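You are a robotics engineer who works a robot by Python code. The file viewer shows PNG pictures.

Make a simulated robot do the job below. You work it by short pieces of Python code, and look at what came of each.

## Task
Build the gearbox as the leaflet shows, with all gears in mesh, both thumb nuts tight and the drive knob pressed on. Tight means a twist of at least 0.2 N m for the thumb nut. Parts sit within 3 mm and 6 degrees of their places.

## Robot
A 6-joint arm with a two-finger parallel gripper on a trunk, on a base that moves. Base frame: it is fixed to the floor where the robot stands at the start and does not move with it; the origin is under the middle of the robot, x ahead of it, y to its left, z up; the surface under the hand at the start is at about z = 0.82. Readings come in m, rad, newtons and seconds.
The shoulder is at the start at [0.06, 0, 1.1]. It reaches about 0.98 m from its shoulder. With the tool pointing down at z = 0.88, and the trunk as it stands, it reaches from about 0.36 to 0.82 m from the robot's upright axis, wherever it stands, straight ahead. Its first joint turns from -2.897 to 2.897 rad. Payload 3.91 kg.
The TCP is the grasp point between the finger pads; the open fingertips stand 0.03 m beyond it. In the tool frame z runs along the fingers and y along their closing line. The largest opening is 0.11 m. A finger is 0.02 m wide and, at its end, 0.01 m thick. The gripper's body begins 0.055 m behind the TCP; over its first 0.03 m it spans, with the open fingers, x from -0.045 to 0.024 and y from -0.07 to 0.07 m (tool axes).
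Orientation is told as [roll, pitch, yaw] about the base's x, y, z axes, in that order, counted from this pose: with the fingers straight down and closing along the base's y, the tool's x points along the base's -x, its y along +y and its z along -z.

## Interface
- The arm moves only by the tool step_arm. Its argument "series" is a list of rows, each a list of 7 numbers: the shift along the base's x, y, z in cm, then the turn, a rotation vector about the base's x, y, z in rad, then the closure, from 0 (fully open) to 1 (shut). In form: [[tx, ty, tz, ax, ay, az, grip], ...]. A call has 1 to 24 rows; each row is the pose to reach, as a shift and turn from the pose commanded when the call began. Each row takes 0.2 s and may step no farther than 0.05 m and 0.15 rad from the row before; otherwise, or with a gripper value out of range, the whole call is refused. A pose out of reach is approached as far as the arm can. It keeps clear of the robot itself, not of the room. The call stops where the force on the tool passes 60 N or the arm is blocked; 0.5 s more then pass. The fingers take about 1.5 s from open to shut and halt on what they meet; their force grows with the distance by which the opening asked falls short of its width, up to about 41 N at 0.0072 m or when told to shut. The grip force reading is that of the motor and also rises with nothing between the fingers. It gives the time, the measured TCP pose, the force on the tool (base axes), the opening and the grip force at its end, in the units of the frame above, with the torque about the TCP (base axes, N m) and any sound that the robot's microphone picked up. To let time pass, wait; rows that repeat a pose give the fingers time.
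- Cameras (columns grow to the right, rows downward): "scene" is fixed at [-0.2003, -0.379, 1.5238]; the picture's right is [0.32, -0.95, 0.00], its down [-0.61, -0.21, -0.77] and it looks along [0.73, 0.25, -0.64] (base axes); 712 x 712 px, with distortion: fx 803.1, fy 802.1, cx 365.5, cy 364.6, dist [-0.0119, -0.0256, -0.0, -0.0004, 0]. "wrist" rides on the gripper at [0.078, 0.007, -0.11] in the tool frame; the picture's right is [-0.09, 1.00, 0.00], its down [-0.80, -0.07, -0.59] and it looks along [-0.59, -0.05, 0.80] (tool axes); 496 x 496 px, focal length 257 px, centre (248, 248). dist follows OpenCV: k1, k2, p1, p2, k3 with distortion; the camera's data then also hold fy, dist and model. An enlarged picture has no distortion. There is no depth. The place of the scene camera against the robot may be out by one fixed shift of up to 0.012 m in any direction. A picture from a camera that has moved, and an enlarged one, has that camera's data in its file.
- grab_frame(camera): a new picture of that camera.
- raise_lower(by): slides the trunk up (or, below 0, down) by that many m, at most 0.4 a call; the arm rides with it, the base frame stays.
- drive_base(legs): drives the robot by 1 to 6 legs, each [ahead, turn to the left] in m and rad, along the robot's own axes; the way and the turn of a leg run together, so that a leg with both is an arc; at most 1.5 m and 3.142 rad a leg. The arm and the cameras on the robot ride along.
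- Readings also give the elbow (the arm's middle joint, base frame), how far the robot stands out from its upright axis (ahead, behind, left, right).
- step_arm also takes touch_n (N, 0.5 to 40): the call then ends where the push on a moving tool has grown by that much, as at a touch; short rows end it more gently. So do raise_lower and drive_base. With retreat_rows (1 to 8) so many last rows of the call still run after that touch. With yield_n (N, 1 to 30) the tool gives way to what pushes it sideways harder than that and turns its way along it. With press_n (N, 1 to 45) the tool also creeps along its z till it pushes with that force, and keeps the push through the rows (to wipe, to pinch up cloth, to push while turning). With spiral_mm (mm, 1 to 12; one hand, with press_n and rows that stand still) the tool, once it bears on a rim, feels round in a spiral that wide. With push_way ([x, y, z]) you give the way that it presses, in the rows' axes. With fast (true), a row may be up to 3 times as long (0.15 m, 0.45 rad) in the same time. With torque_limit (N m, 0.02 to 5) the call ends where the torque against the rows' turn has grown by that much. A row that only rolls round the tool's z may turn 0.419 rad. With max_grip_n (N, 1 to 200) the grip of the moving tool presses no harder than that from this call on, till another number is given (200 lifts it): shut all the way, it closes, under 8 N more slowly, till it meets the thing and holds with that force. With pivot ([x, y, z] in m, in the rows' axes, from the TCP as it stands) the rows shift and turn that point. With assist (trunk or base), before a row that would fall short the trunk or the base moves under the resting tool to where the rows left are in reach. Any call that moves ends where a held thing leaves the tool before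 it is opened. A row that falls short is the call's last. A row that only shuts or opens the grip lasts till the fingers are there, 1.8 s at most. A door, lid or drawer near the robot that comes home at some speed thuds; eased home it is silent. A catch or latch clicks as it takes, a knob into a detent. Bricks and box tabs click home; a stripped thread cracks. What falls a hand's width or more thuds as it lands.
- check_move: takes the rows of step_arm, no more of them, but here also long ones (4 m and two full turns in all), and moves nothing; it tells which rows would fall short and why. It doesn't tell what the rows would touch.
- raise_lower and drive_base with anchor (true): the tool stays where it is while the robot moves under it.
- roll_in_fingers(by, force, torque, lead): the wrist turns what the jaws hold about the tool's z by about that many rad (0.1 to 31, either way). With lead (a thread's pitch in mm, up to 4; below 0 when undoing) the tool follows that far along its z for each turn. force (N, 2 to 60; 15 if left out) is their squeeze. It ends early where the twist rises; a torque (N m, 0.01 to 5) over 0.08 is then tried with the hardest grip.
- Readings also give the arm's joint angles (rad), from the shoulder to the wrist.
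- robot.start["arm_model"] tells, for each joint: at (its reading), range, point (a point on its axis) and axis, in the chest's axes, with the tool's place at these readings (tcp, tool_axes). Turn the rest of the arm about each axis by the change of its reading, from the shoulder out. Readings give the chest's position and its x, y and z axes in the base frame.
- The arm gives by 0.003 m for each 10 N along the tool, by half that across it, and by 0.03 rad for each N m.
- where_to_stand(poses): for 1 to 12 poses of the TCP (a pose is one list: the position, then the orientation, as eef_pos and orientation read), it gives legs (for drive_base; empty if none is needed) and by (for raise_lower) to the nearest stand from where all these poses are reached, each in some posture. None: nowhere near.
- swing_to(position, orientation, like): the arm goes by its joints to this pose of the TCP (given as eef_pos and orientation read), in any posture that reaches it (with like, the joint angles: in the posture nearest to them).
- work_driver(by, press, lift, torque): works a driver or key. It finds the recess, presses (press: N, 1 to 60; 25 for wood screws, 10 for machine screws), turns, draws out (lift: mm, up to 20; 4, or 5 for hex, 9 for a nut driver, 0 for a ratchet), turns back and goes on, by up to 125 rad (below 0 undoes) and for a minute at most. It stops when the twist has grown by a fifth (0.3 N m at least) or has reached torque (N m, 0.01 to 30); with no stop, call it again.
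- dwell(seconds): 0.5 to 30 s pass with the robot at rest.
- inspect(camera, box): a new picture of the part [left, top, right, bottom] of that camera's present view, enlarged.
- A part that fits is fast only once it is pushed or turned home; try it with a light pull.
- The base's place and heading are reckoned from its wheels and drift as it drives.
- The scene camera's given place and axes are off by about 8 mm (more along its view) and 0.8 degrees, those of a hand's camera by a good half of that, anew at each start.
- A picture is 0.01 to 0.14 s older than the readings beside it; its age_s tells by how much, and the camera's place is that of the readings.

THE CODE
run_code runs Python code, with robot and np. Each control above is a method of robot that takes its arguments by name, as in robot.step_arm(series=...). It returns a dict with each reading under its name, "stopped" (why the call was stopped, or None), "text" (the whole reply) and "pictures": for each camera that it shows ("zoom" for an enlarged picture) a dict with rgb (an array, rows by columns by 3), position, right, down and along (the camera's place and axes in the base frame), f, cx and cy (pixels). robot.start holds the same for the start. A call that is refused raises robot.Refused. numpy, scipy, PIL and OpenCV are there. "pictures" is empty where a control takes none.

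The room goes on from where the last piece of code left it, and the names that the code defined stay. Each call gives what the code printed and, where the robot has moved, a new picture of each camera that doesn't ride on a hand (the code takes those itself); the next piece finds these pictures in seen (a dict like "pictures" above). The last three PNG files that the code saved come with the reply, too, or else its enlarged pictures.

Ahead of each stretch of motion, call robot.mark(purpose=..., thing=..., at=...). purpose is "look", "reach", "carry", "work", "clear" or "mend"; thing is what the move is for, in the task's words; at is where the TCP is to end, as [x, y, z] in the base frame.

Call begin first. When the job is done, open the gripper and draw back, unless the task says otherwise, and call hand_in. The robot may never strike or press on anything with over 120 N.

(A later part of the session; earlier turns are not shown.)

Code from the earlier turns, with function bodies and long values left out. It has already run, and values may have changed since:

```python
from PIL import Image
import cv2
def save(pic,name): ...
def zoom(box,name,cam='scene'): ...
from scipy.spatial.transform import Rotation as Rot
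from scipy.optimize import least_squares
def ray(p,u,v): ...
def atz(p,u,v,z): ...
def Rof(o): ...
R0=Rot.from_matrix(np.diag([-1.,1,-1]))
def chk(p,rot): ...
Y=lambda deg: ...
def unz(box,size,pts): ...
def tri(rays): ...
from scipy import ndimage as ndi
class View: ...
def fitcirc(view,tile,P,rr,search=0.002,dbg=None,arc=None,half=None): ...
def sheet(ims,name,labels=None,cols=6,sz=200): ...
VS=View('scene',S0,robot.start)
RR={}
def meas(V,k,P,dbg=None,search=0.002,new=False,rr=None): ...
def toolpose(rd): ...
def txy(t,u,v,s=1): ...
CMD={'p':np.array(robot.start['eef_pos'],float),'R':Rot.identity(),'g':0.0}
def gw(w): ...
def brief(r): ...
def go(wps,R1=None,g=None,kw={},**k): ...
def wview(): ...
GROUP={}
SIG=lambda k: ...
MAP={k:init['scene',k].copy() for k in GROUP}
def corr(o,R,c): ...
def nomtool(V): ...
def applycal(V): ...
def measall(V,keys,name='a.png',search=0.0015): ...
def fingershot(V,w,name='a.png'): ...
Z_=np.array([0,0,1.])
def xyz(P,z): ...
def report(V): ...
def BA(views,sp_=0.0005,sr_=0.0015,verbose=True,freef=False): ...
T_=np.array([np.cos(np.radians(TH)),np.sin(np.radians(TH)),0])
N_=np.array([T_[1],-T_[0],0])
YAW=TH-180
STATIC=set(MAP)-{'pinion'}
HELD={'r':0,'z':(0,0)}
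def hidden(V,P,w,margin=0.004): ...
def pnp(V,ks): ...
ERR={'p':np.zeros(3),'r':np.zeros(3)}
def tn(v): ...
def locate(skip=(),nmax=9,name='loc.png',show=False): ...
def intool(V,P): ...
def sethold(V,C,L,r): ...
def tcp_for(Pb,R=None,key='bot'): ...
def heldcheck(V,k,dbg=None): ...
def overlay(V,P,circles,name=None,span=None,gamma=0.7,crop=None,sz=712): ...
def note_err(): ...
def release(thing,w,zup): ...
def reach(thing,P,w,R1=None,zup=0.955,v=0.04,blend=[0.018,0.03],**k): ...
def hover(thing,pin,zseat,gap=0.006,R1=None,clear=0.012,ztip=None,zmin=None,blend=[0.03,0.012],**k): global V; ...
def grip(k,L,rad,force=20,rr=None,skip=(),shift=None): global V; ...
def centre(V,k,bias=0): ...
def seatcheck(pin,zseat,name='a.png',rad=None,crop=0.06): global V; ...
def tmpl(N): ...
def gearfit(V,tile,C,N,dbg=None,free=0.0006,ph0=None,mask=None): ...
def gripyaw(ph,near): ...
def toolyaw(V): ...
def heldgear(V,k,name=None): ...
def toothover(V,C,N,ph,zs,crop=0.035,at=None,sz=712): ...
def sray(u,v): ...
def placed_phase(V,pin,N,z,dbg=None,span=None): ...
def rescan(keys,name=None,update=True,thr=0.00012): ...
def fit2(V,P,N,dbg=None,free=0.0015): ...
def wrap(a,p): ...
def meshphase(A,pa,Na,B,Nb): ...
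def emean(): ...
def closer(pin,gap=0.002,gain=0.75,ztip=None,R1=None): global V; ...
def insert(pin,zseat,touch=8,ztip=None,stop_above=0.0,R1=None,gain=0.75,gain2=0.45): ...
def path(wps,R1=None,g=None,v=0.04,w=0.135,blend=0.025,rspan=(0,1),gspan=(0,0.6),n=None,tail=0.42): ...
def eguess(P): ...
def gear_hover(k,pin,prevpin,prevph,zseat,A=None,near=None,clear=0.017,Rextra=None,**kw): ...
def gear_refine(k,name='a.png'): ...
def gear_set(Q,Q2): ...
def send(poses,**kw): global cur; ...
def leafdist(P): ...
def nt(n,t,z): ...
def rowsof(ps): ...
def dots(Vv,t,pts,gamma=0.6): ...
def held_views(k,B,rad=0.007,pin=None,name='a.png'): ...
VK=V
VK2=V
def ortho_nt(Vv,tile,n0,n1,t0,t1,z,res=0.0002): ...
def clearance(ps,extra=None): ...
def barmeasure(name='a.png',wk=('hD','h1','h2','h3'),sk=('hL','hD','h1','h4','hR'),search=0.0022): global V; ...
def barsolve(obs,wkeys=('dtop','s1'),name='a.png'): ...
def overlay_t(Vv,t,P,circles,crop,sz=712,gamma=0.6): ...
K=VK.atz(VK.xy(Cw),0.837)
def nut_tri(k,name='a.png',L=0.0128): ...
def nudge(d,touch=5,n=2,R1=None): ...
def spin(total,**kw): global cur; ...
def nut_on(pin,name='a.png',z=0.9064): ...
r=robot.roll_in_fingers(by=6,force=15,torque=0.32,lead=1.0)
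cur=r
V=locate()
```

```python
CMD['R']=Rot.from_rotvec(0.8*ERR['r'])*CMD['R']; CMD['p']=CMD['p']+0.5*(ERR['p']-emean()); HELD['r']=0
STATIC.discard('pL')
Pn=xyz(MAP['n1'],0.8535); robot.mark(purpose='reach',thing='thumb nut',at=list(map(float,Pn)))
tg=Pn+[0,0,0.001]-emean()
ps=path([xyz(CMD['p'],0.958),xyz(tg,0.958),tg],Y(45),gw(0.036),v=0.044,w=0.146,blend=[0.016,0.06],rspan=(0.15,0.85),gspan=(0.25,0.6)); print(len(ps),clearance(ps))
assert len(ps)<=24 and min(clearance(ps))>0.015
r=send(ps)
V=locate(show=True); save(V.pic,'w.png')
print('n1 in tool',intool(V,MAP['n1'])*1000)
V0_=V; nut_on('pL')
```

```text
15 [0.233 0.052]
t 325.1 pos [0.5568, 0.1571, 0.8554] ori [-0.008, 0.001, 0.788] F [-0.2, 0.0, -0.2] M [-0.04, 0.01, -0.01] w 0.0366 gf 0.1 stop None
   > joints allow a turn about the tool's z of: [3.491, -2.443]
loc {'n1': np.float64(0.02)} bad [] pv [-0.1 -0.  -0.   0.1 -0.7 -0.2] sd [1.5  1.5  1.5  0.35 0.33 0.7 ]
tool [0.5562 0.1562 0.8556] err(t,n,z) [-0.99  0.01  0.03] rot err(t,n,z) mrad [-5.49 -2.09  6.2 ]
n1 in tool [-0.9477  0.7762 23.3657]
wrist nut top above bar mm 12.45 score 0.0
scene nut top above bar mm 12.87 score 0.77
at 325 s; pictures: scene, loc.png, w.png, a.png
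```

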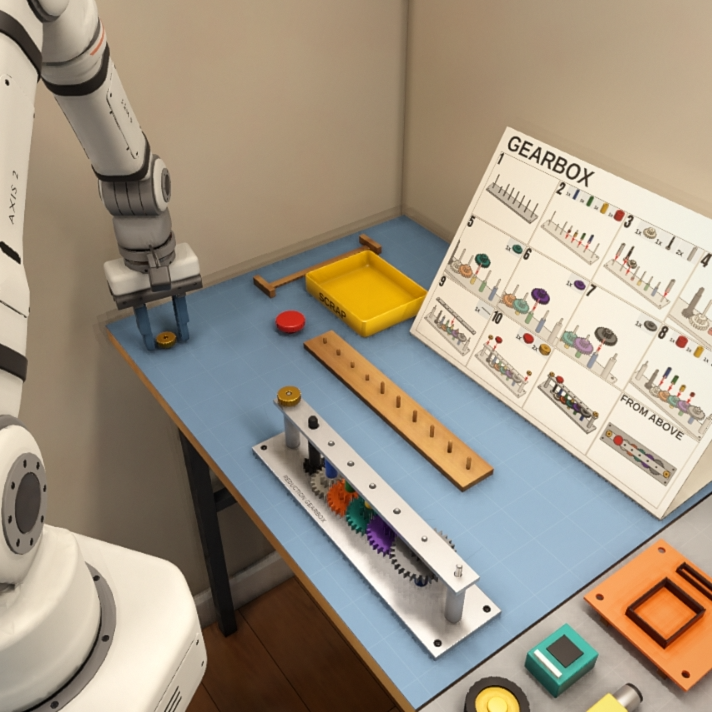

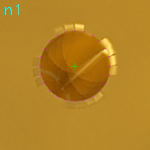

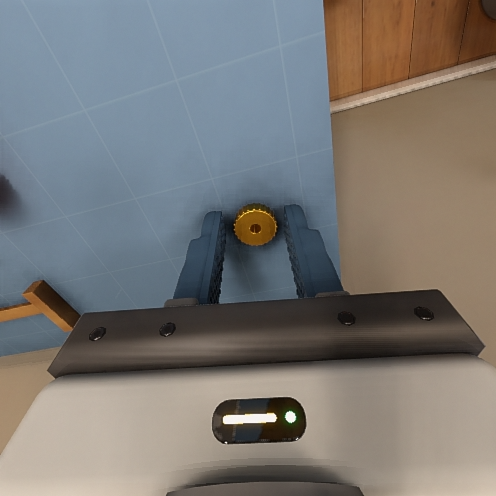

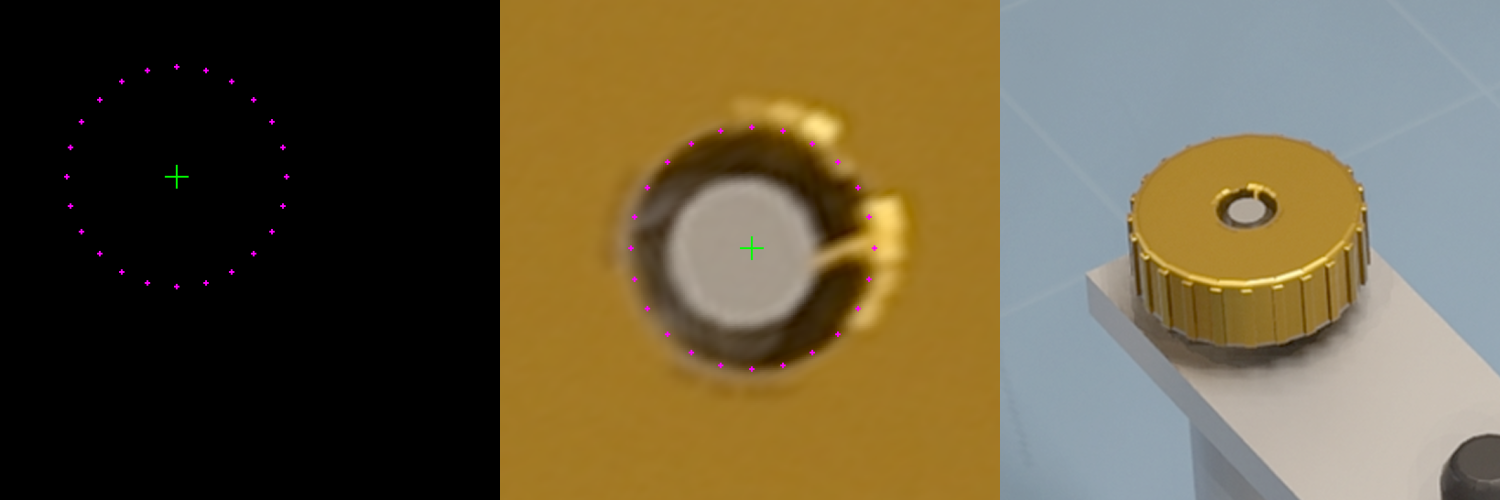

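```python
t,d=grip('n1',0.0128,0.013,force=20,shift=0.9*centre(V,'n1')+[0,0,-0.0018])
Q,Cw,Cs=nut_tri('n1','b.png')
if 0.022<cur['width']<0.026 and abs(HELD['top'][1])<0.0005:
    CMD['R']=Rot.from_rotvec(-0.002*T_+0.003*Z_)*CMD['R']
    R1=Y(103); ERR['r']=np.zeros(3)
    tg=tcp_for(MAP['pR']+[0,0,0.005],R1)-emean(); zu=tg[2]+0.018
    robot.mark(purpose='carry',thing='thumb nut',at=list(map(float,tcp_for(MAP['pR'],R1))))
    ps=path([xyz(CMD['p'],zu),nt(0.405,0.15,zu),xyz(tg,zu),tg],R1,v=0.046,w=0.146,blend=[0.06,0.1,0.016],rspan=(0.1,0.8),tail=0.42); print(len(ps),clearance(ps))
    c=robot.check_move(series=rowsof(ps[:24]))['text']; print(c)
    assert len(ps)<=24 and c.startswith('every')
    r=send(ps)
    V=locate(show=True); save(V.pic,'w.png')
    Q,Cw,Cs=nut_tri('n1')
    B=V.tool[0]+V.tool[1]@HELD['bot']; print('bottom - tip',tn(B-MAP['pR']),'by tri',tn(Q-[0,0,0.0128]-MAP['pR']))
```

```text
t 326.1 pos [0.5568, 0.1575, 0.8517] ori [-0.008, 0.002, 0.786] F [-0.5, 0.1, -0.6] M [0.01, 0.01, -0.02] w 0.0243 gf 12.2 stop None
   > joints allow a turn about the tool's z of: [3.491, -2.443]
no features
tool [0.5559 0.1582 0.8537] err(t,n,z) [-0.44 -0.97 -0.1 ] rot err(t,n,z) mrad [-4.17 -4.04  5.72]
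part moved [ 0.95 -0.76  0.  ] r 3.4 0.74 0.031
held top in tool [-0.5878  0.0119 21.4378]
wrist [-0.01 -0.    0.  ] 0.78 scene [-0.92  0.83  0.  ] 0.68 0.045 Q-P [-0.02  0.55 -0.44] miss 1.12
23 [0.238 0.051]
every row is in reach
t 330.9 pos [0.2644, -0.3174, 0.9449] ori [-0.004, 0.005, 1.797] F [0.3, -1.0, -0.5] M [0.03, -0.01, -0.04] w 0.0245 gf 19.6 stop None
   > joints allow a turn about the tool's z of: [5.76, -0.175]
loc {'kRf': np.float64(0.21), 'kRn': np.float64(0.06)} bad [] pv [-0.3 -0.3  0.   0.8 -0.8 -0.2] sd [1.49 1.49 1.48 0.34 0.39 0.75]
tool [ 0.2644 -0.3176  0.9453] err(t,n,z) [-0.37  0.44 -1.27] rot err(t,n,z) mrad [-6.71 -1.46  0.2 ]
wrist [-0.03  0.04  0.  ] 0.93 scene [ 2.41 -0.12  0.  ] 0.07 0.073 Q-P [ 1.2  -0.28 -0.07] miss 2.21
bottom - tip [-0.45  1.14  4.81] by tri [0.79 0.85 4.75]
at 331 s; pictures: scene, loc.png, w.png, a.png
```

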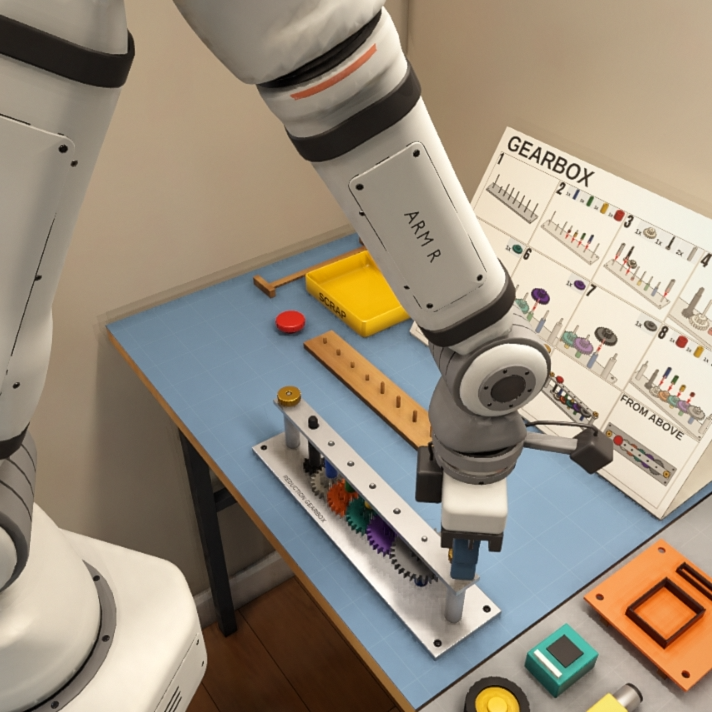

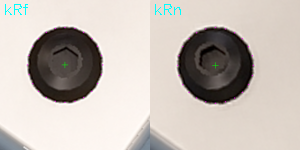

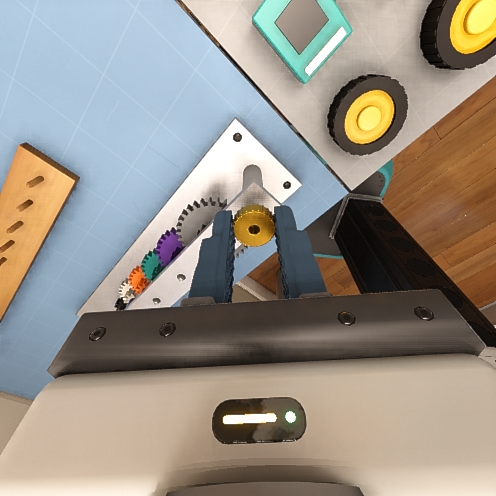

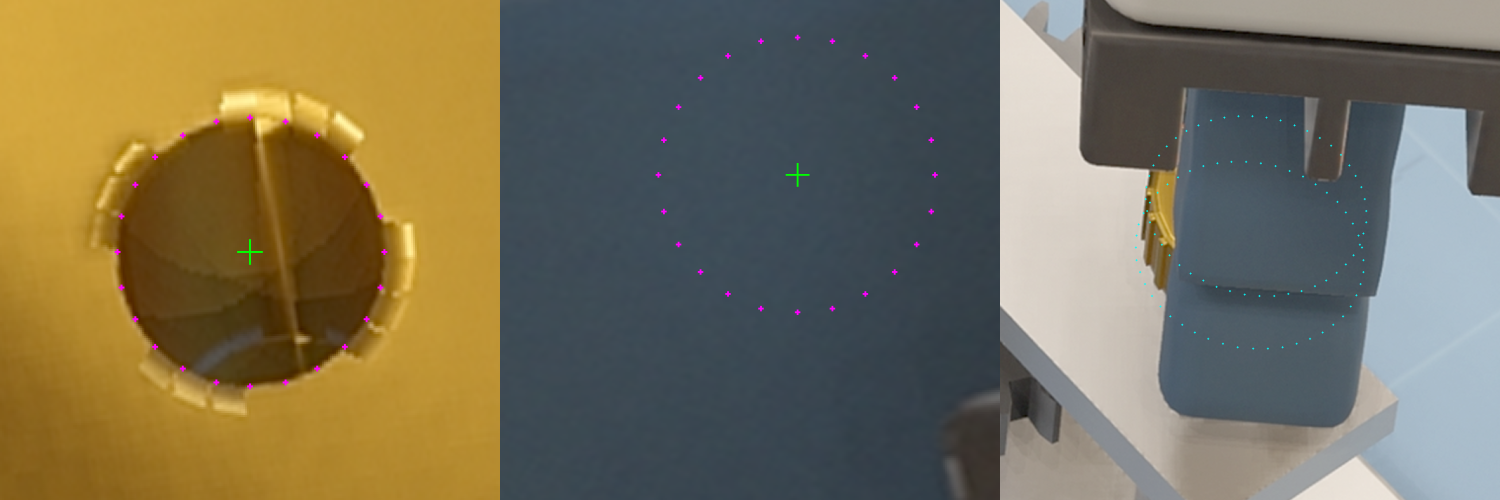

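```python
ims=[];ks=['kRf','kRn']
for k in('s5','s4','s3'):
    C,rs,sc,rms=meas(V,k,MAP[k],ims,new=True); print(k,tn(C-MAP[k]),round(rs[0]*1000,2),round(sc,2),round(rms*1000,3))
    if sc>0.45 and rms<0.00007: ks.append(k)
print(pnp(V,ks),V.sd*1000); ERR['p']=V.tool[0]-CMD['p']; print(V.tool[0],tn(ERR['p']))
P=V.tool[0]+V.tool[1]@HELD['top']; Cw,rw,sw,ew=fitcirc(V,V.shot(P),P,RR['n1'],0.0015,ims); print('hole r',rw)
o,d=V.ray(V.xy(Cw)); ts=VS.shot(P); out=[]
for dz in(0,0.0008,0.0016):
    Pq=o+d*(Cw[2]+dz-o[2])/d[2]; print(dz,intool(V,Pq)*1000,tn(Pq-[0,0,0.0128]-MAP['pR']))
    out.append(overlay_t(VS,ts,P+[0,0.008,-0.004],[(Pq,0.012),(Pq-[0,0,0.001],0.013),(Pq-[0,0,0.0084],0.013)],0.024,sz=500))
sheet(out,'a.png',cols=3,sz=500); sheet(ims,'b.png',cols=4,sz=200)
Pn_=xyz(MAP['pL'],0.9065); Image.fromarray(overlay_t(VS,VS.shot(Pn_),Pn_+[0,0.008,-0.004],[(Pn_,0.012),(Pn_-[0,0,0.001],0.013),(Pn_-[0,0,0.0084],0.013)],0.024,sz=500)).save('c.png')
```

```text
s5 [ 0.94 -1.82  0.  ] 1.11 0.06 0.075
s4 [-0.38  0.01  0.  ] 1.09 0.59 0.046
s3 [-0.56  0.03  0.  ] 1.09 0.56 0.039
{'kRf': np.float64(0.0001386636344594334), 'kRn': np.float64(0.00010499740019138473), 's4': np.float64(1.2223944597335695e-05), 's3': np.float64(1.651216140733198e-05)} [1.375  1.3918 1.1691 0.1618 0.3064 0.3037]
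[ 0.2645 -0.3177  0.9457] [-0.45  0.6  -0.81]
hole r [np.float64(0.00339259871003583)]
0 [-0.5336  0.0061 21.4381] [-0.51  1.34  5.27]
0.0008 [-0.0202  0.0273 20.641 ] [-0.86  1.7   6.07]
0.0016 [ 0.4933  0.0484 19.8438] [-1.22  2.06  6.87]
at 331 s; pictures: a.png, b.png, c.png
```

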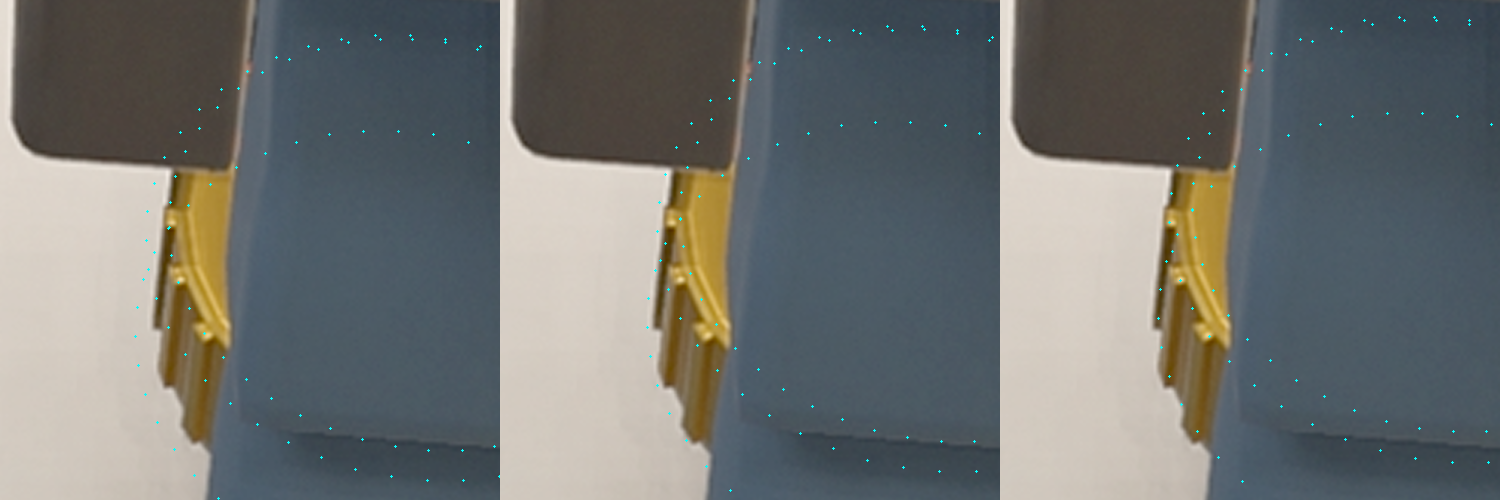

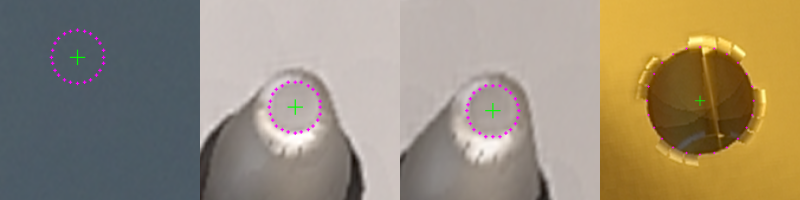

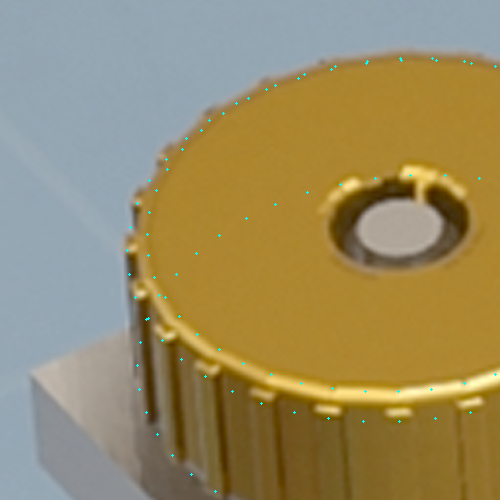

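```python
Pq=o+d*(Cw[2]+0.00135-o[2])/d[2]; sethold(V,Pq,0.0128,0.013); print(HELD['top']*1000)
r=nudge(0.00085*T_-0.0012*N_-0.0042*Z_,R1=Rot.from_rotvec(0.004*T_)*CMD['R'])
def locate_far(extra):
    global V
    V=locate(); ks=list(V.obs)
    for k in extra:
        if k in ks: continue
        C,rs,sc,rms=meas(V,k,MAP[k],new=True)
        if sc>0.45 and rms<0.00007: ks.append(k)
    print(pnp(V,ks)); ERR['p']=V.tool[0]-CMD['p']; ERR['r']=Rot.from_matrix(V.tool[1]@(CMD['R']*R0).as_matrix().T).as_rotvec(); print(V.tool[0],tn(ERR['p']),tn(ERR['r']))
locate_far(['s4','s3'])
B=V.tool[0]+V.tool[1]@HELD['bot']; print('bottom - tip',tn(B-MAP['pR']))
Pq=V.tool[0]+V.tool[1]@HELD['top']; Image.fromarray(overlay_t(VS,VS.shot(Pq),Pq+[0,0.008,-0.004],[(Pq,0.012),(Pq-[0,0,0.001],0.013),(Pq-[0,0,0.0084],0.013)],0.024,sz=500)).save('a.png')
```

```text
[ 0.3328  0.0418 20.0929]
t 331.6 pos [0.2629, -0.3156, 0.9419] ori [-0.004, 0.003, 1.797] F [-0.3, -0.2, 0.5] M [-0.01, 0.0, 0.0] w 0.0245 gf 19.7 stop None
   > joints allow a turn about the tool's z of: [5.76, -0.175]
loc {'kRf': np.float64(0.11), 'kRn': np.float64(0.2)} bad [] pv [-0.2 -0.4  0.   1.3 -0.6 -0.3] sd [1.49 1.51 1.48 0.35 0.38 0.76]
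tool [ 0.2636 -0.3166  0.9419] err(t,n,z) [-0.91  0.43 -0.43] rot err(t,n,z) mrad [-9.68  0.03  1.01]
{'kRf': np.float64(3.2621140512121176e-05), 'kRn': np.float64(7.737299697680227e-05), 's4': np.float64(1.0480807009404695e-05), 's3': np.float64(1.929830697376441e-05)}
[ 0.2637 -0.3166  0.9415] [-0.84  0.49 -0.78] [-9.47 -0.28  0.45]
bottom - tip [-0.62  0.6   2.44]
at 332 s; pictures: scene, a.png
```

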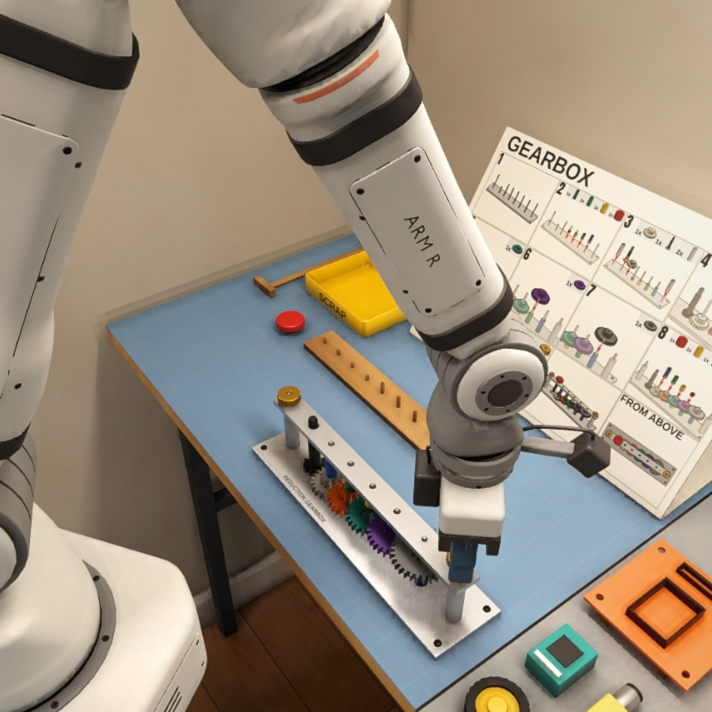

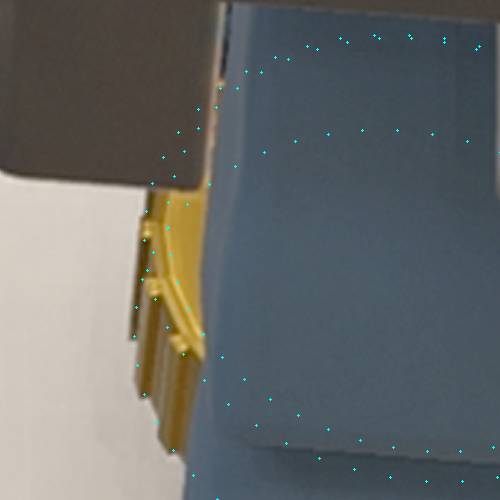

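```python
r=nudge(0.00035*T_-0.00035*N_-0.0126*Z_,touch=4,n=11)
locate_far(['s4','s3'])
B=V.tool[0]+V.tool[1]@HELD['bot']; print('bottom - tip',tn(B-MAP['pR'])); t,d=heldcheck(V,'n1'); save(t,'a.png')
```

```text
t 334.3 pos [0.2632, -0.3155, 0.931] ori [-0.003, -0.004, 1.796] F [0.0, 0.6, 0.4] M [-0.03, 0.04, 0.0] w 0.0245 gf 19.4 stop stopped in row 11: the force on the tool changed by as much as was asked; the commanded pose now lies on the row's line, as far along as the tool got
   > joints allow a turn about the tool's z of: [5.76, -0.175]
   > stopped in row 11: the force on the tool changed by as much as was asked; the commanded pose now lies on the row's line, as far along as the tool got
loc {'kRf': np.float64(0.21), 'kRn': np.float64(0.08)} bad [] pv [-0.3 -0.2  0.   0.7 -1.2 -0.3] sd [1.51 1.49 1.48 0.33 0.4  0.75]
tool [ 0.2634 -0.3158  0.9308] err(t,n,z) [-0.65  0.16 -0.94] rot err(t,n,z) mrad [-3.42  4.99 -0.28]
{'kRf': np.float64(0.00010160080593817377), 'kRn': np.float64(0.00016119941854775293), 's4': np.float64(1.2723222291484951e-05)}
[ 0.2637 -0.3159  0.931 ] [-0.61  0.47 -0.7 ] [-3.11  4.86 -0.8 ]
bottom - tip [ 0.12  0.01 -8.1 ]
held moved [ 0.38 -0.03 -0.  ] r 3.36 0.87 0.03
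at 334 s; pictures: scene, a.png
```

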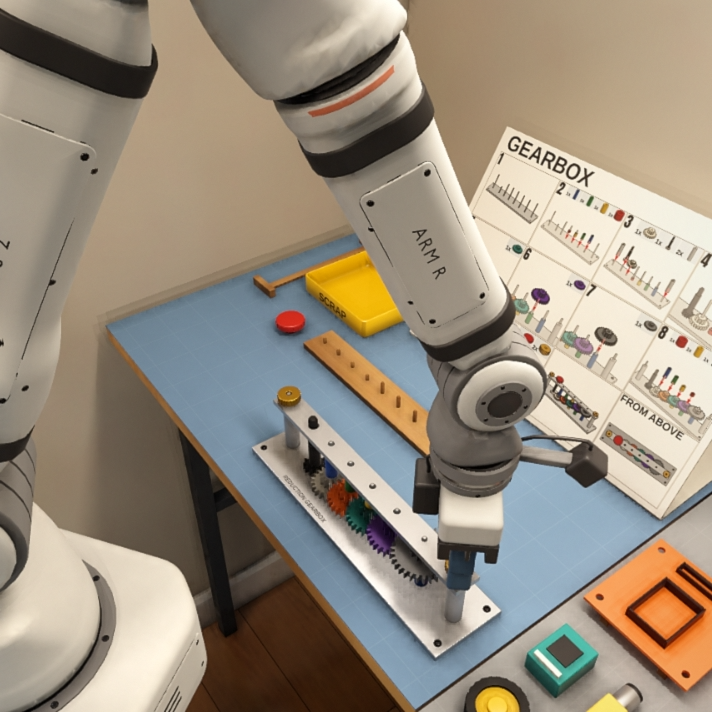

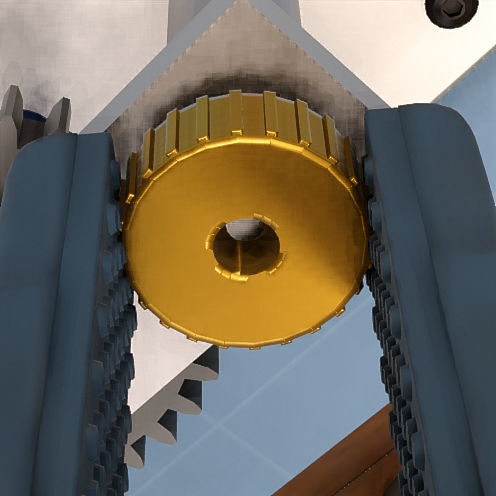

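```python
robot.mark(purpose='work',thing='thumb nut',at=list(map(float,xyz(MAP['pR'],0.927))))
r=spin(5.5,press_n=4,torque_limit=0.2)
V=locate(); nut_on('pR',z=0.9095); print('tool - post',tn(V.tool[0]-MAP['pR'])); save(V.pic,'w.png')
```

```text
t 338.1 pos [0.2619, -0.3155, 0.9306] ori [-0.002, -0.002, 2.578] F [-1.9, -4.0, 2.9] M [0.0, 0.06, 0.05] w 0.0245 gf 19.5 stop None
   > joints allow a turn about the tool's z of: [0.349, -5.585]
loc {'s5': np.float64(0.04), 's4': np.float64(0.15), 's3': np.float64(0.07), 'kRf': np.float64(0.11)} bad [] pv [-0.1 -0.2 -1.1  2.2 -1.  -0.2] sd [1.34 1.43 1.17 0.13 0.19 0.27]
tool [ 0.2636 -0.3157  0.9301] err(t,n,z) [-0.53  0.29 -0.31] rot err(t,n,z) mrad [-5.35 -2.37 -1.02]
wrist nut top above bar mm 15.89 score 1.03
scene nut top above bar mm 16.01 score 0.62
tool - post [ 0.29 -0.27 23.91]
at 338 s; pictures: scene, a.png, w.png
```

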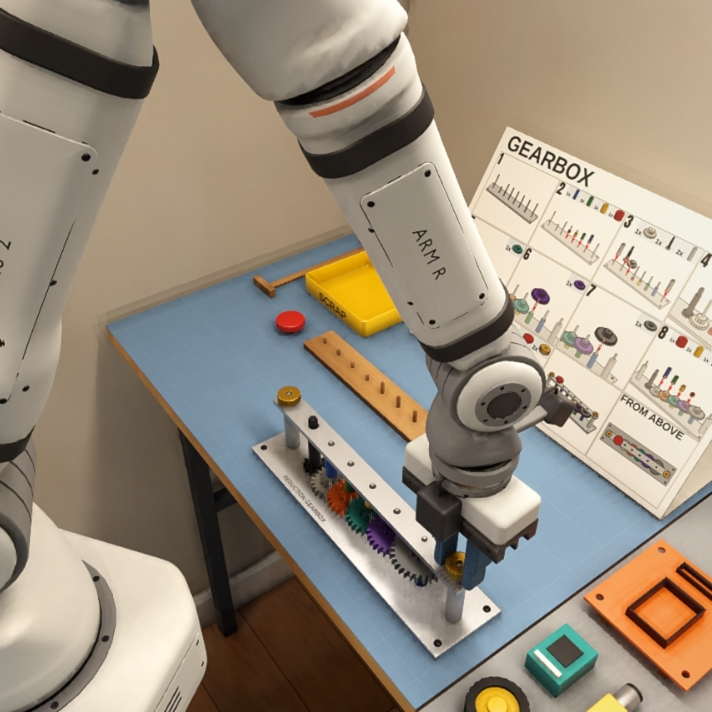

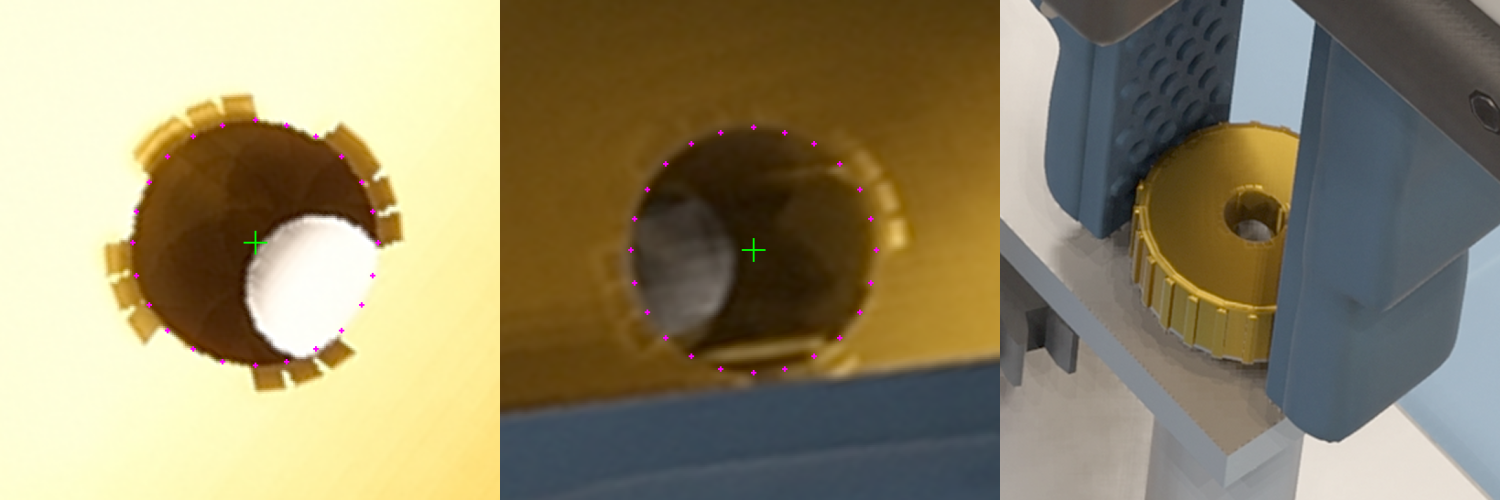

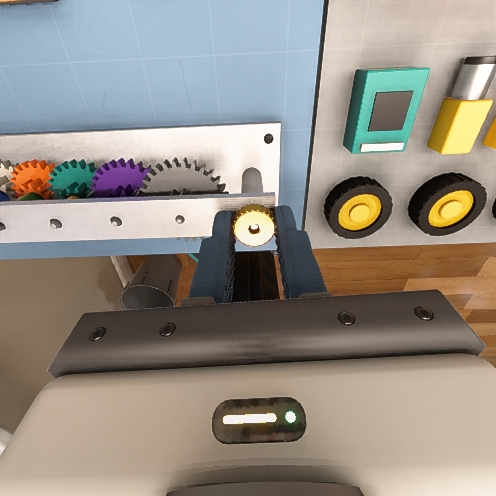

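```python
def roll(by):
    global cur
    r=robot.roll_in_fingers(by=by,force=15,torque=0.32,lead=1.0); cur=r; brief(r)
    CMD['p']=np.array(r['eef_pos'])+[0.0003,0,0.0007]; CMD['R']=Y(np.degrees(r['orientation'][2])); CMD['g']=gw(r['width']); return r
HELD['r']=0
r=roll(26)
V=locate(); nut_on('pR'); print('tool - post',tn(V.tool[0]-MAP['pR']))
```

```text
t 396.1 pos [0.2647, -0.3156, 0.9285] ori [0.001, 0.002, 2.738] F [1.4, -1.0, 0.0] M [0.01, 0.01, 0.0] w 0.0384 gf 0.2 stop None
   > mean force: [0.2, 0.01, 0.32]
   > fingers rolled: 15.533
   > strokes: 6
loc {'pR': np.float64(0.04), 's5': np.float64(0.11), 's4': np.float64(0.14), 's3': np.float64(0.03), 'kRf': np.float64(0.17)} bad [] pv [-0.4 -0.1 -0.8  1.6 -0.7 -0.3] sd [1.31 1.42 0.99 0.12 0.09 0.19]
tool [ 0.2639 -0.3161  0.9282] err(t,n,z) [-1.02 -0.63 -1.03] rot err(t,n,z) mrad [-4.1  -3.64  2.9 ]
wrist nut top above bar mm 13.5 score 1.23
scene nut top above bar mm 13.56 score 0.98
tool - post [ 0.19  0.17 21.96]
at 396 s; pictures: scene, a.png
```

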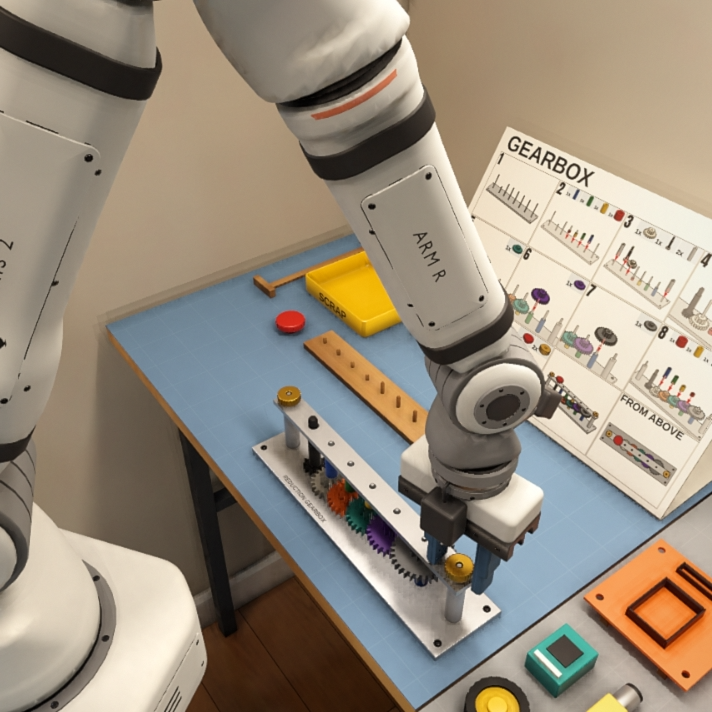

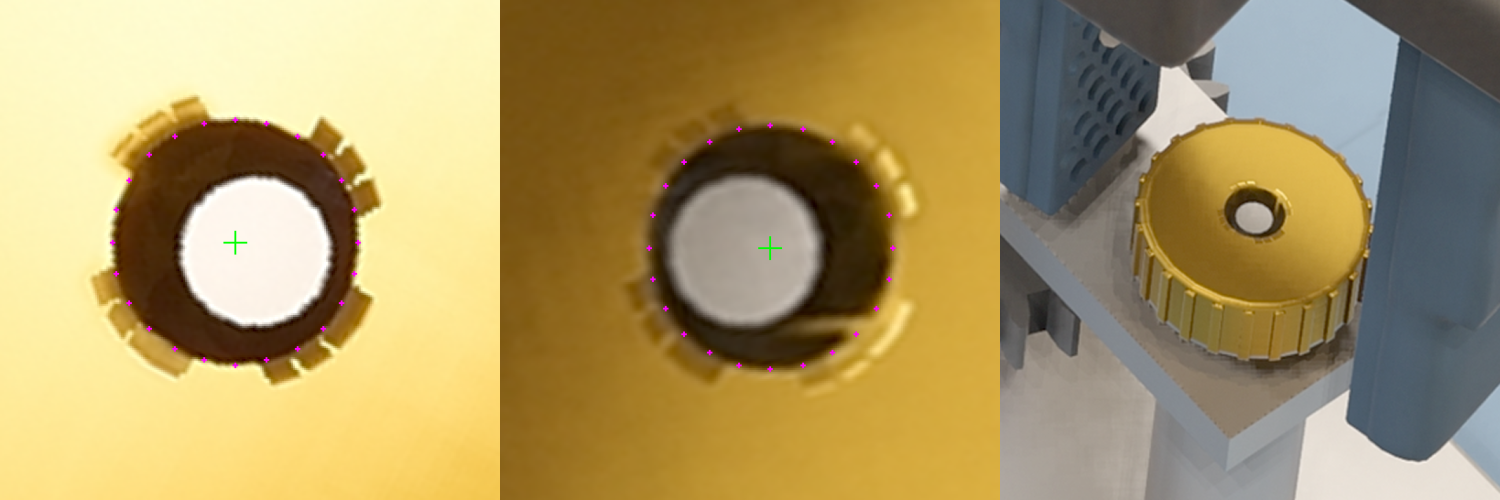

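```python
r=roll(10)
V=locate(); nut_on('pR'); print('tool - post',tn(V.tool[0]-MAP['pR']), r['joint angles'])
```

```text
t 430.9 pos [0.2636, -0.3153, 0.9271] ori [0.006, 0.002, -3.082] F [-0.2, -0.3, 0.0] M [-0.03, 0.0, 0.02] w 0.0386 gf 0.0 stop the twist at the wrist rose to the torque asked for
   > mean force: [0.08, 0.26, 0.03]
   > fingers rolled: 5.69
   > strokes: 4
   > stopped: the twist at the wrist rose to the torque asked for
loc {'s5': np.float64(0.05), 'pR': np.float64(0.04), 's4': np.float64(0.1), 's3': np.float64(0.07), 'kRf': np.float64(0.16)} bad [] pv [-0.9  0.4 -0.   0.2 -0.9 -0.7] sd [1.39 1.43 0.94 0.1  0.07 0.16]
tool [ 0.2647 -0.3159  0.9268] err(t,n,z) [-0.04  0.96 -1.02] rot err(t,n,z) mrad [-6.09 -4.43  1.04]
wrist nut top above bar mm 12.8 score 1.06
scene nut top above bar mm 12.87 score 1.0
tool - post [ 0.77  0.69 20.57] [0.997, 0.394, 0.0, 2.327, 0.0, 0.415, 2.086]
at 431 s; pictures: scene, a.png
```

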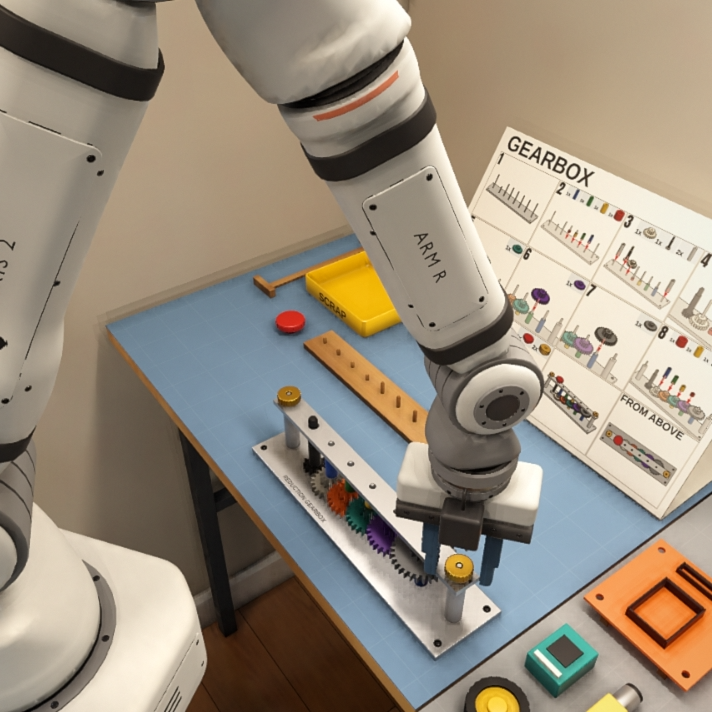

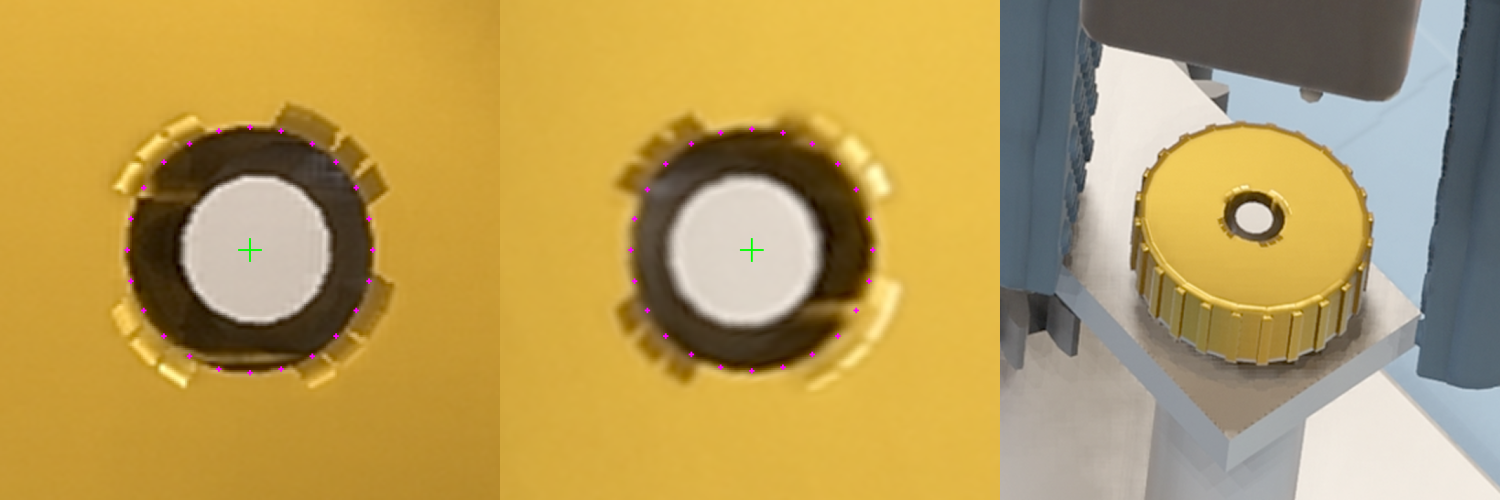

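```python
CMD['R']=Rot.from_rotvec(0.7*ERR['r'])*CMD['R']; CMD['p']=CMD['p']+0.5*(ERR['p']-emean())
STATIC.discard('n1'); STATIC.add('pL')
MAP['knob']=xyz(K,0.8385); GROUP['knob']='knob'; RR['knob']=[(0.0188,0.0198)]
Pn=xyz(K,0.8565); robot.mark(purpose='reach',thing='drive knob',at=list(map(float,Pn)))
tg=Pn+[0,0,0.001]-emean()
ps=path([xyz(CMD['p'],0.958),xyz(tg,0.958),tg],Y(YAW),gw(0.052),v=0.045,w=0.146,blend=[0.016,0.06],rspan=(0.15,0.6),gspan=(0.25,0.6)); print(len(ps),clearance(ps))
c=robot.check_move(series=rowsof(ps[:24]))['text']; print(c)
assert len(ps)<=24 and min(clearance(ps))>0.015 and c.startswith('every')
r=send(ps)
V=locate(); save(V.pic,'w.png')
def knobcircles(Kc):  # Kc: centre of the top face
    return [(Kc-[0,0,0.0015],0.0194),(Kc-[0,0,0.0105],0.0194)]
KT=xyz(K,0.8394); print('knob in tool',intool(V,KT)*1000)
sheet([overlay(V,KT,knobcircles(KT),span=0.06),overlay(VS,KT-[0,0,0.008],knobcircles(KT),crop=0.06)],'a.png',cols=2,sz=650)
P=xyz(MAP['pD'],0.9); ims=[]; C,rs,sc,rms=fitcirc(VS,VS.shot(P),MAP['dtop'],RR['dtop'],0.0015,ims); print('drive top',tn(C-xyz(MAP['pD'],0.9055)),sc)
overlay(VS,P,[(C,0.0033),(xyz(C,0.8936),0.005)],'b.png',crop=0.025,gamma=0.5);
```

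```text
21 [0.124 0.067]
every row is in reach
t 435.3 pos [0.6433, 0.009, 0.858] ori [-0.002, 0.003, -2.184] F [0.3, 0.2, 0.4] M [0.01, 0.02, 0.03] w 0.0529 gf 0.1 stop None
   > joints allow a turn about the tool's z of: [0.698, -5.061]
no features
tool [0.6437 0.0102 0.8574] err(t,n,z) [ 0.22 -0.54 -1.23] rot err(t,n,z) mrad [-0.56  5.74  4.32]
knob in tool [-0.3009  0.0565 17.949 ]
drive top [0.43 0.2  0.  ] 0.6478612975157163
at 435 s; pictures: scene, w.png, a.png, b.png
```

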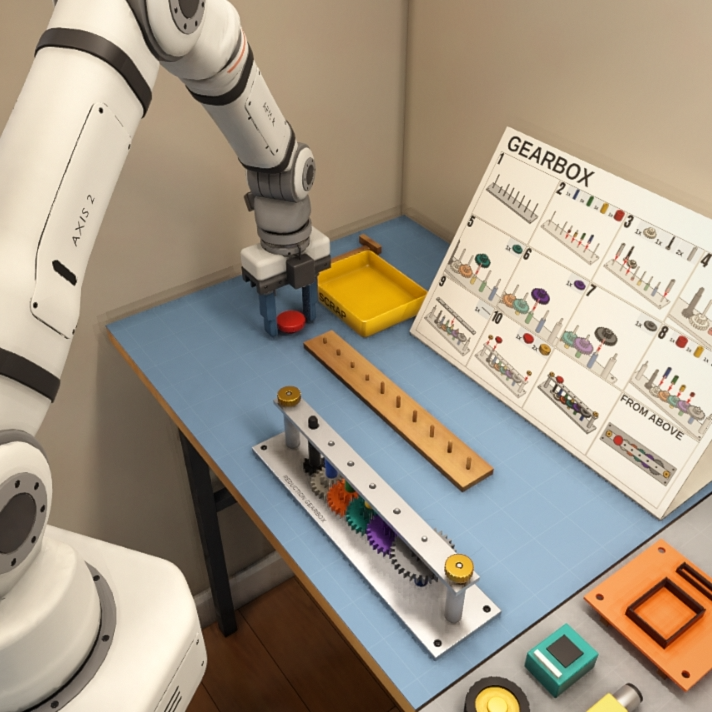

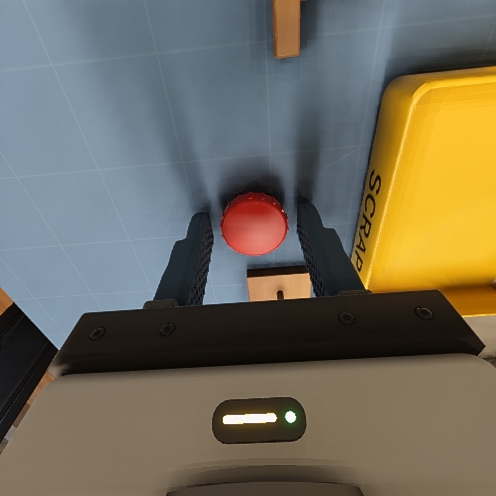

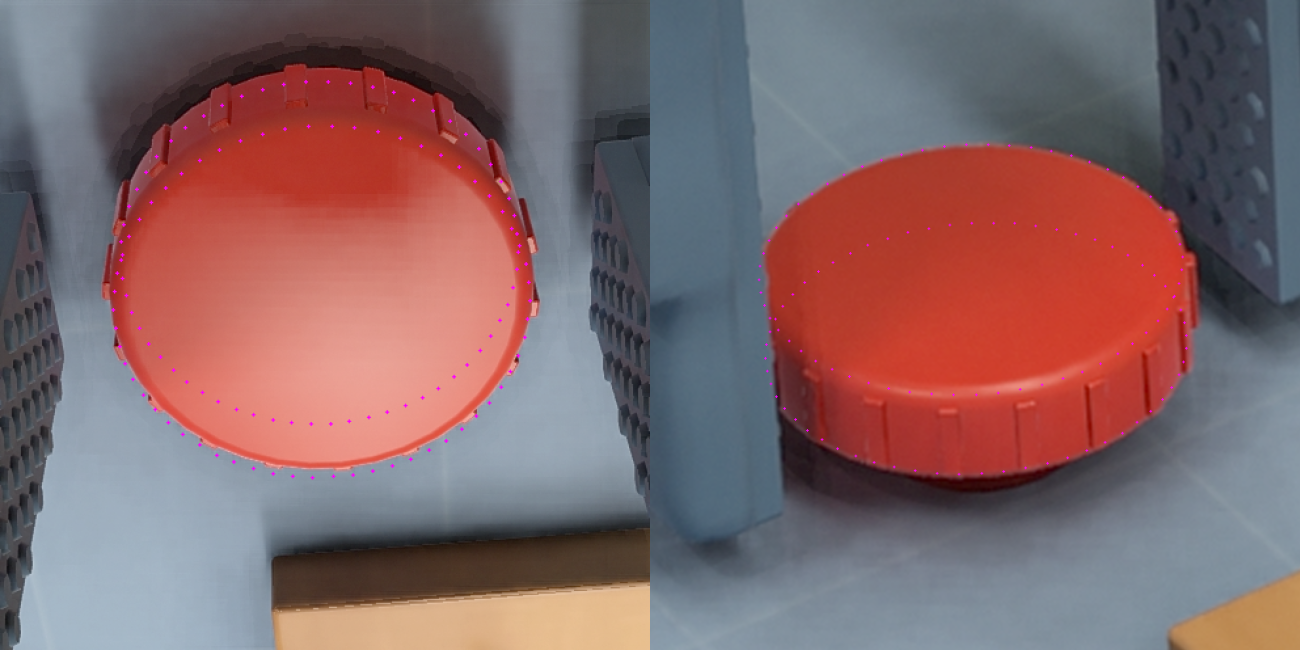

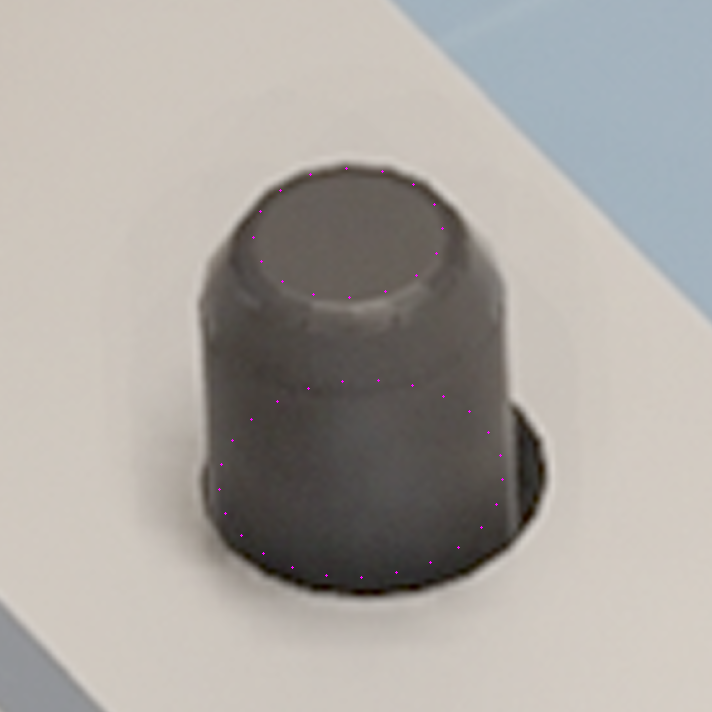

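```python
from scipy.spatial import ConvexHull
PROF=np.array([(17.9,0),(18.9,-0.4),(19.35,-1.5),(19.35,-10.2),(19.0,-10.8)])*1e-3
aa=np.linspace(0,2*np.pi,120,endpoint=False); KP=np.concatenate([np.c_[r_*np.cos(aa),r_*np.sin(aa),np.full_like(aa,z)] for r_,z in PROF])
def red_contour(Vv,t,Kc,gate=0.003):
    im=t['rgb'].astype(np.float32); s=ndi.gaussian_filter((im[...,0]-0.5*(im[...,1]+im[...,2]))/(im.sum(-1)+30),0.8)
    m=(s>0.055).astype(np.uint8); cs,_=cv2.findContours(m,cv2.RETR_EXTERNAL,cv2.CHAIN_APPROX_NONE); c=max(cs,key=cv2.contourArea)[:,0,:].astype(float)+0.5
    xy=np.c_[(c[:,0]-t['cx'])/t['f'],(c[:,1]-t['cy'])/t['f']]
    return xy
def hull_dist(Vv,Kc,xy):
    h=ConvexHull(Vv.xy(KP+Kc)); return (xy@h.equations[:,:2].T+h.equations[:,2]).max(1)*np.dot(Kc-Vv.o,Vv.R[:,2])
def knobfit(views,K0,fixz=False):
    C=[(Vv,red_contour(Vv,t,K0)) for Vv,t in views]; K1=K0.copy()
    for gate in(0.003,0.001,0.0005):
        S=[(Vv,xy[np.abs(hull_dist(Vv,K1,xy))<gate]) for Vv,xy in C]
        f=lambda x: np.r_[np.concatenate([(hull_dist(Vv,x[:3],xy)-x[3+i])/0.0001 for i,(Vv,xy) in enumerate(S)]),x[3:]/0.00001,(x[2]-K0[2])/(1e-6 if fixz else 1)]
        s=least_squares(f,np.r_[K1,np.zeros(len(S))],x_scale=0.001,loss='cauchy',f_scale=1.0); K1=s.x[:3]
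    print('knob fit',K1,'moved',tn(K1-K0),'pts',[(len(a[1]),len(b[1])) for a,b in zip(S,C)],'med mm',round(np.median(np.abs(s.fun))*0.1,3)); return K1
KT0=knobfit([(VS,VS.tiles['knob']),(VK,VK.tiles['knob']),(VK2,VK2.tiles['knob'])],KT)
Kw=knobfit([(V,V.shot(KT,span=0.06))],KT0,fixz=True); print('in tool',intool(V,Kw)*1000)
sh=0.8*xyz(Kw-V.tool[0],0)+[0,0,-0.0006]
r=send([(CMD['p']+sh,CMD['R'],CMD['g']),(CMD['p']+sh,CMD['R'],1.0)],max_grip_n=200)
V=locate(); Kw=knobfit([(V,V.shot(KT,span=0.06))],KT0,fixz=True); sethold(V,Kw,0.020,0.02); print('in tool',HELD['top']*1000)
overlay(V,Kw,knobcircles(Kw),'a.png',span=0.06);
```

```text
knob fit [0.6437 0.0101 0.8389] moved [ 0.15  0.01 -0.53] pts [(0, 2206), (269, 1300), (355, 987)] med mm 0.061
knob fit [0.6446 0.0112 0.8389] moved [1.4  0.07 0.  ] pts [(108, 1129)] med mm 0.051
in tool [ 1.2393  0.1502 18.4902]
t 436.6 pos [0.6447, 0.0106, 0.8578] ori [-0.002, 0.003, -2.184] F [-0.5, -0.5, 0.4] M [0.02, 0.03, 0.0] w 0.0386 gf 40.3 stop None
   > joints allow a turn about the tool's z of: [0.698, -5.061]
no features
tool [0.6434 0.0107 0.8582] err(t,n,z) [-0.6  -1.27  0.2 ] rot err(t,n,z) mrad [0.92 4.23 2.39]
knob fit [0.643  0.0102 0.8389] moved [-0.36 -0.71  0.  ] pts [(57, 1318)] med mm 0.034
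in tool [-0.7497 -0.0115 19.307 ]
at 437 s; pictures: scene, a.png
```

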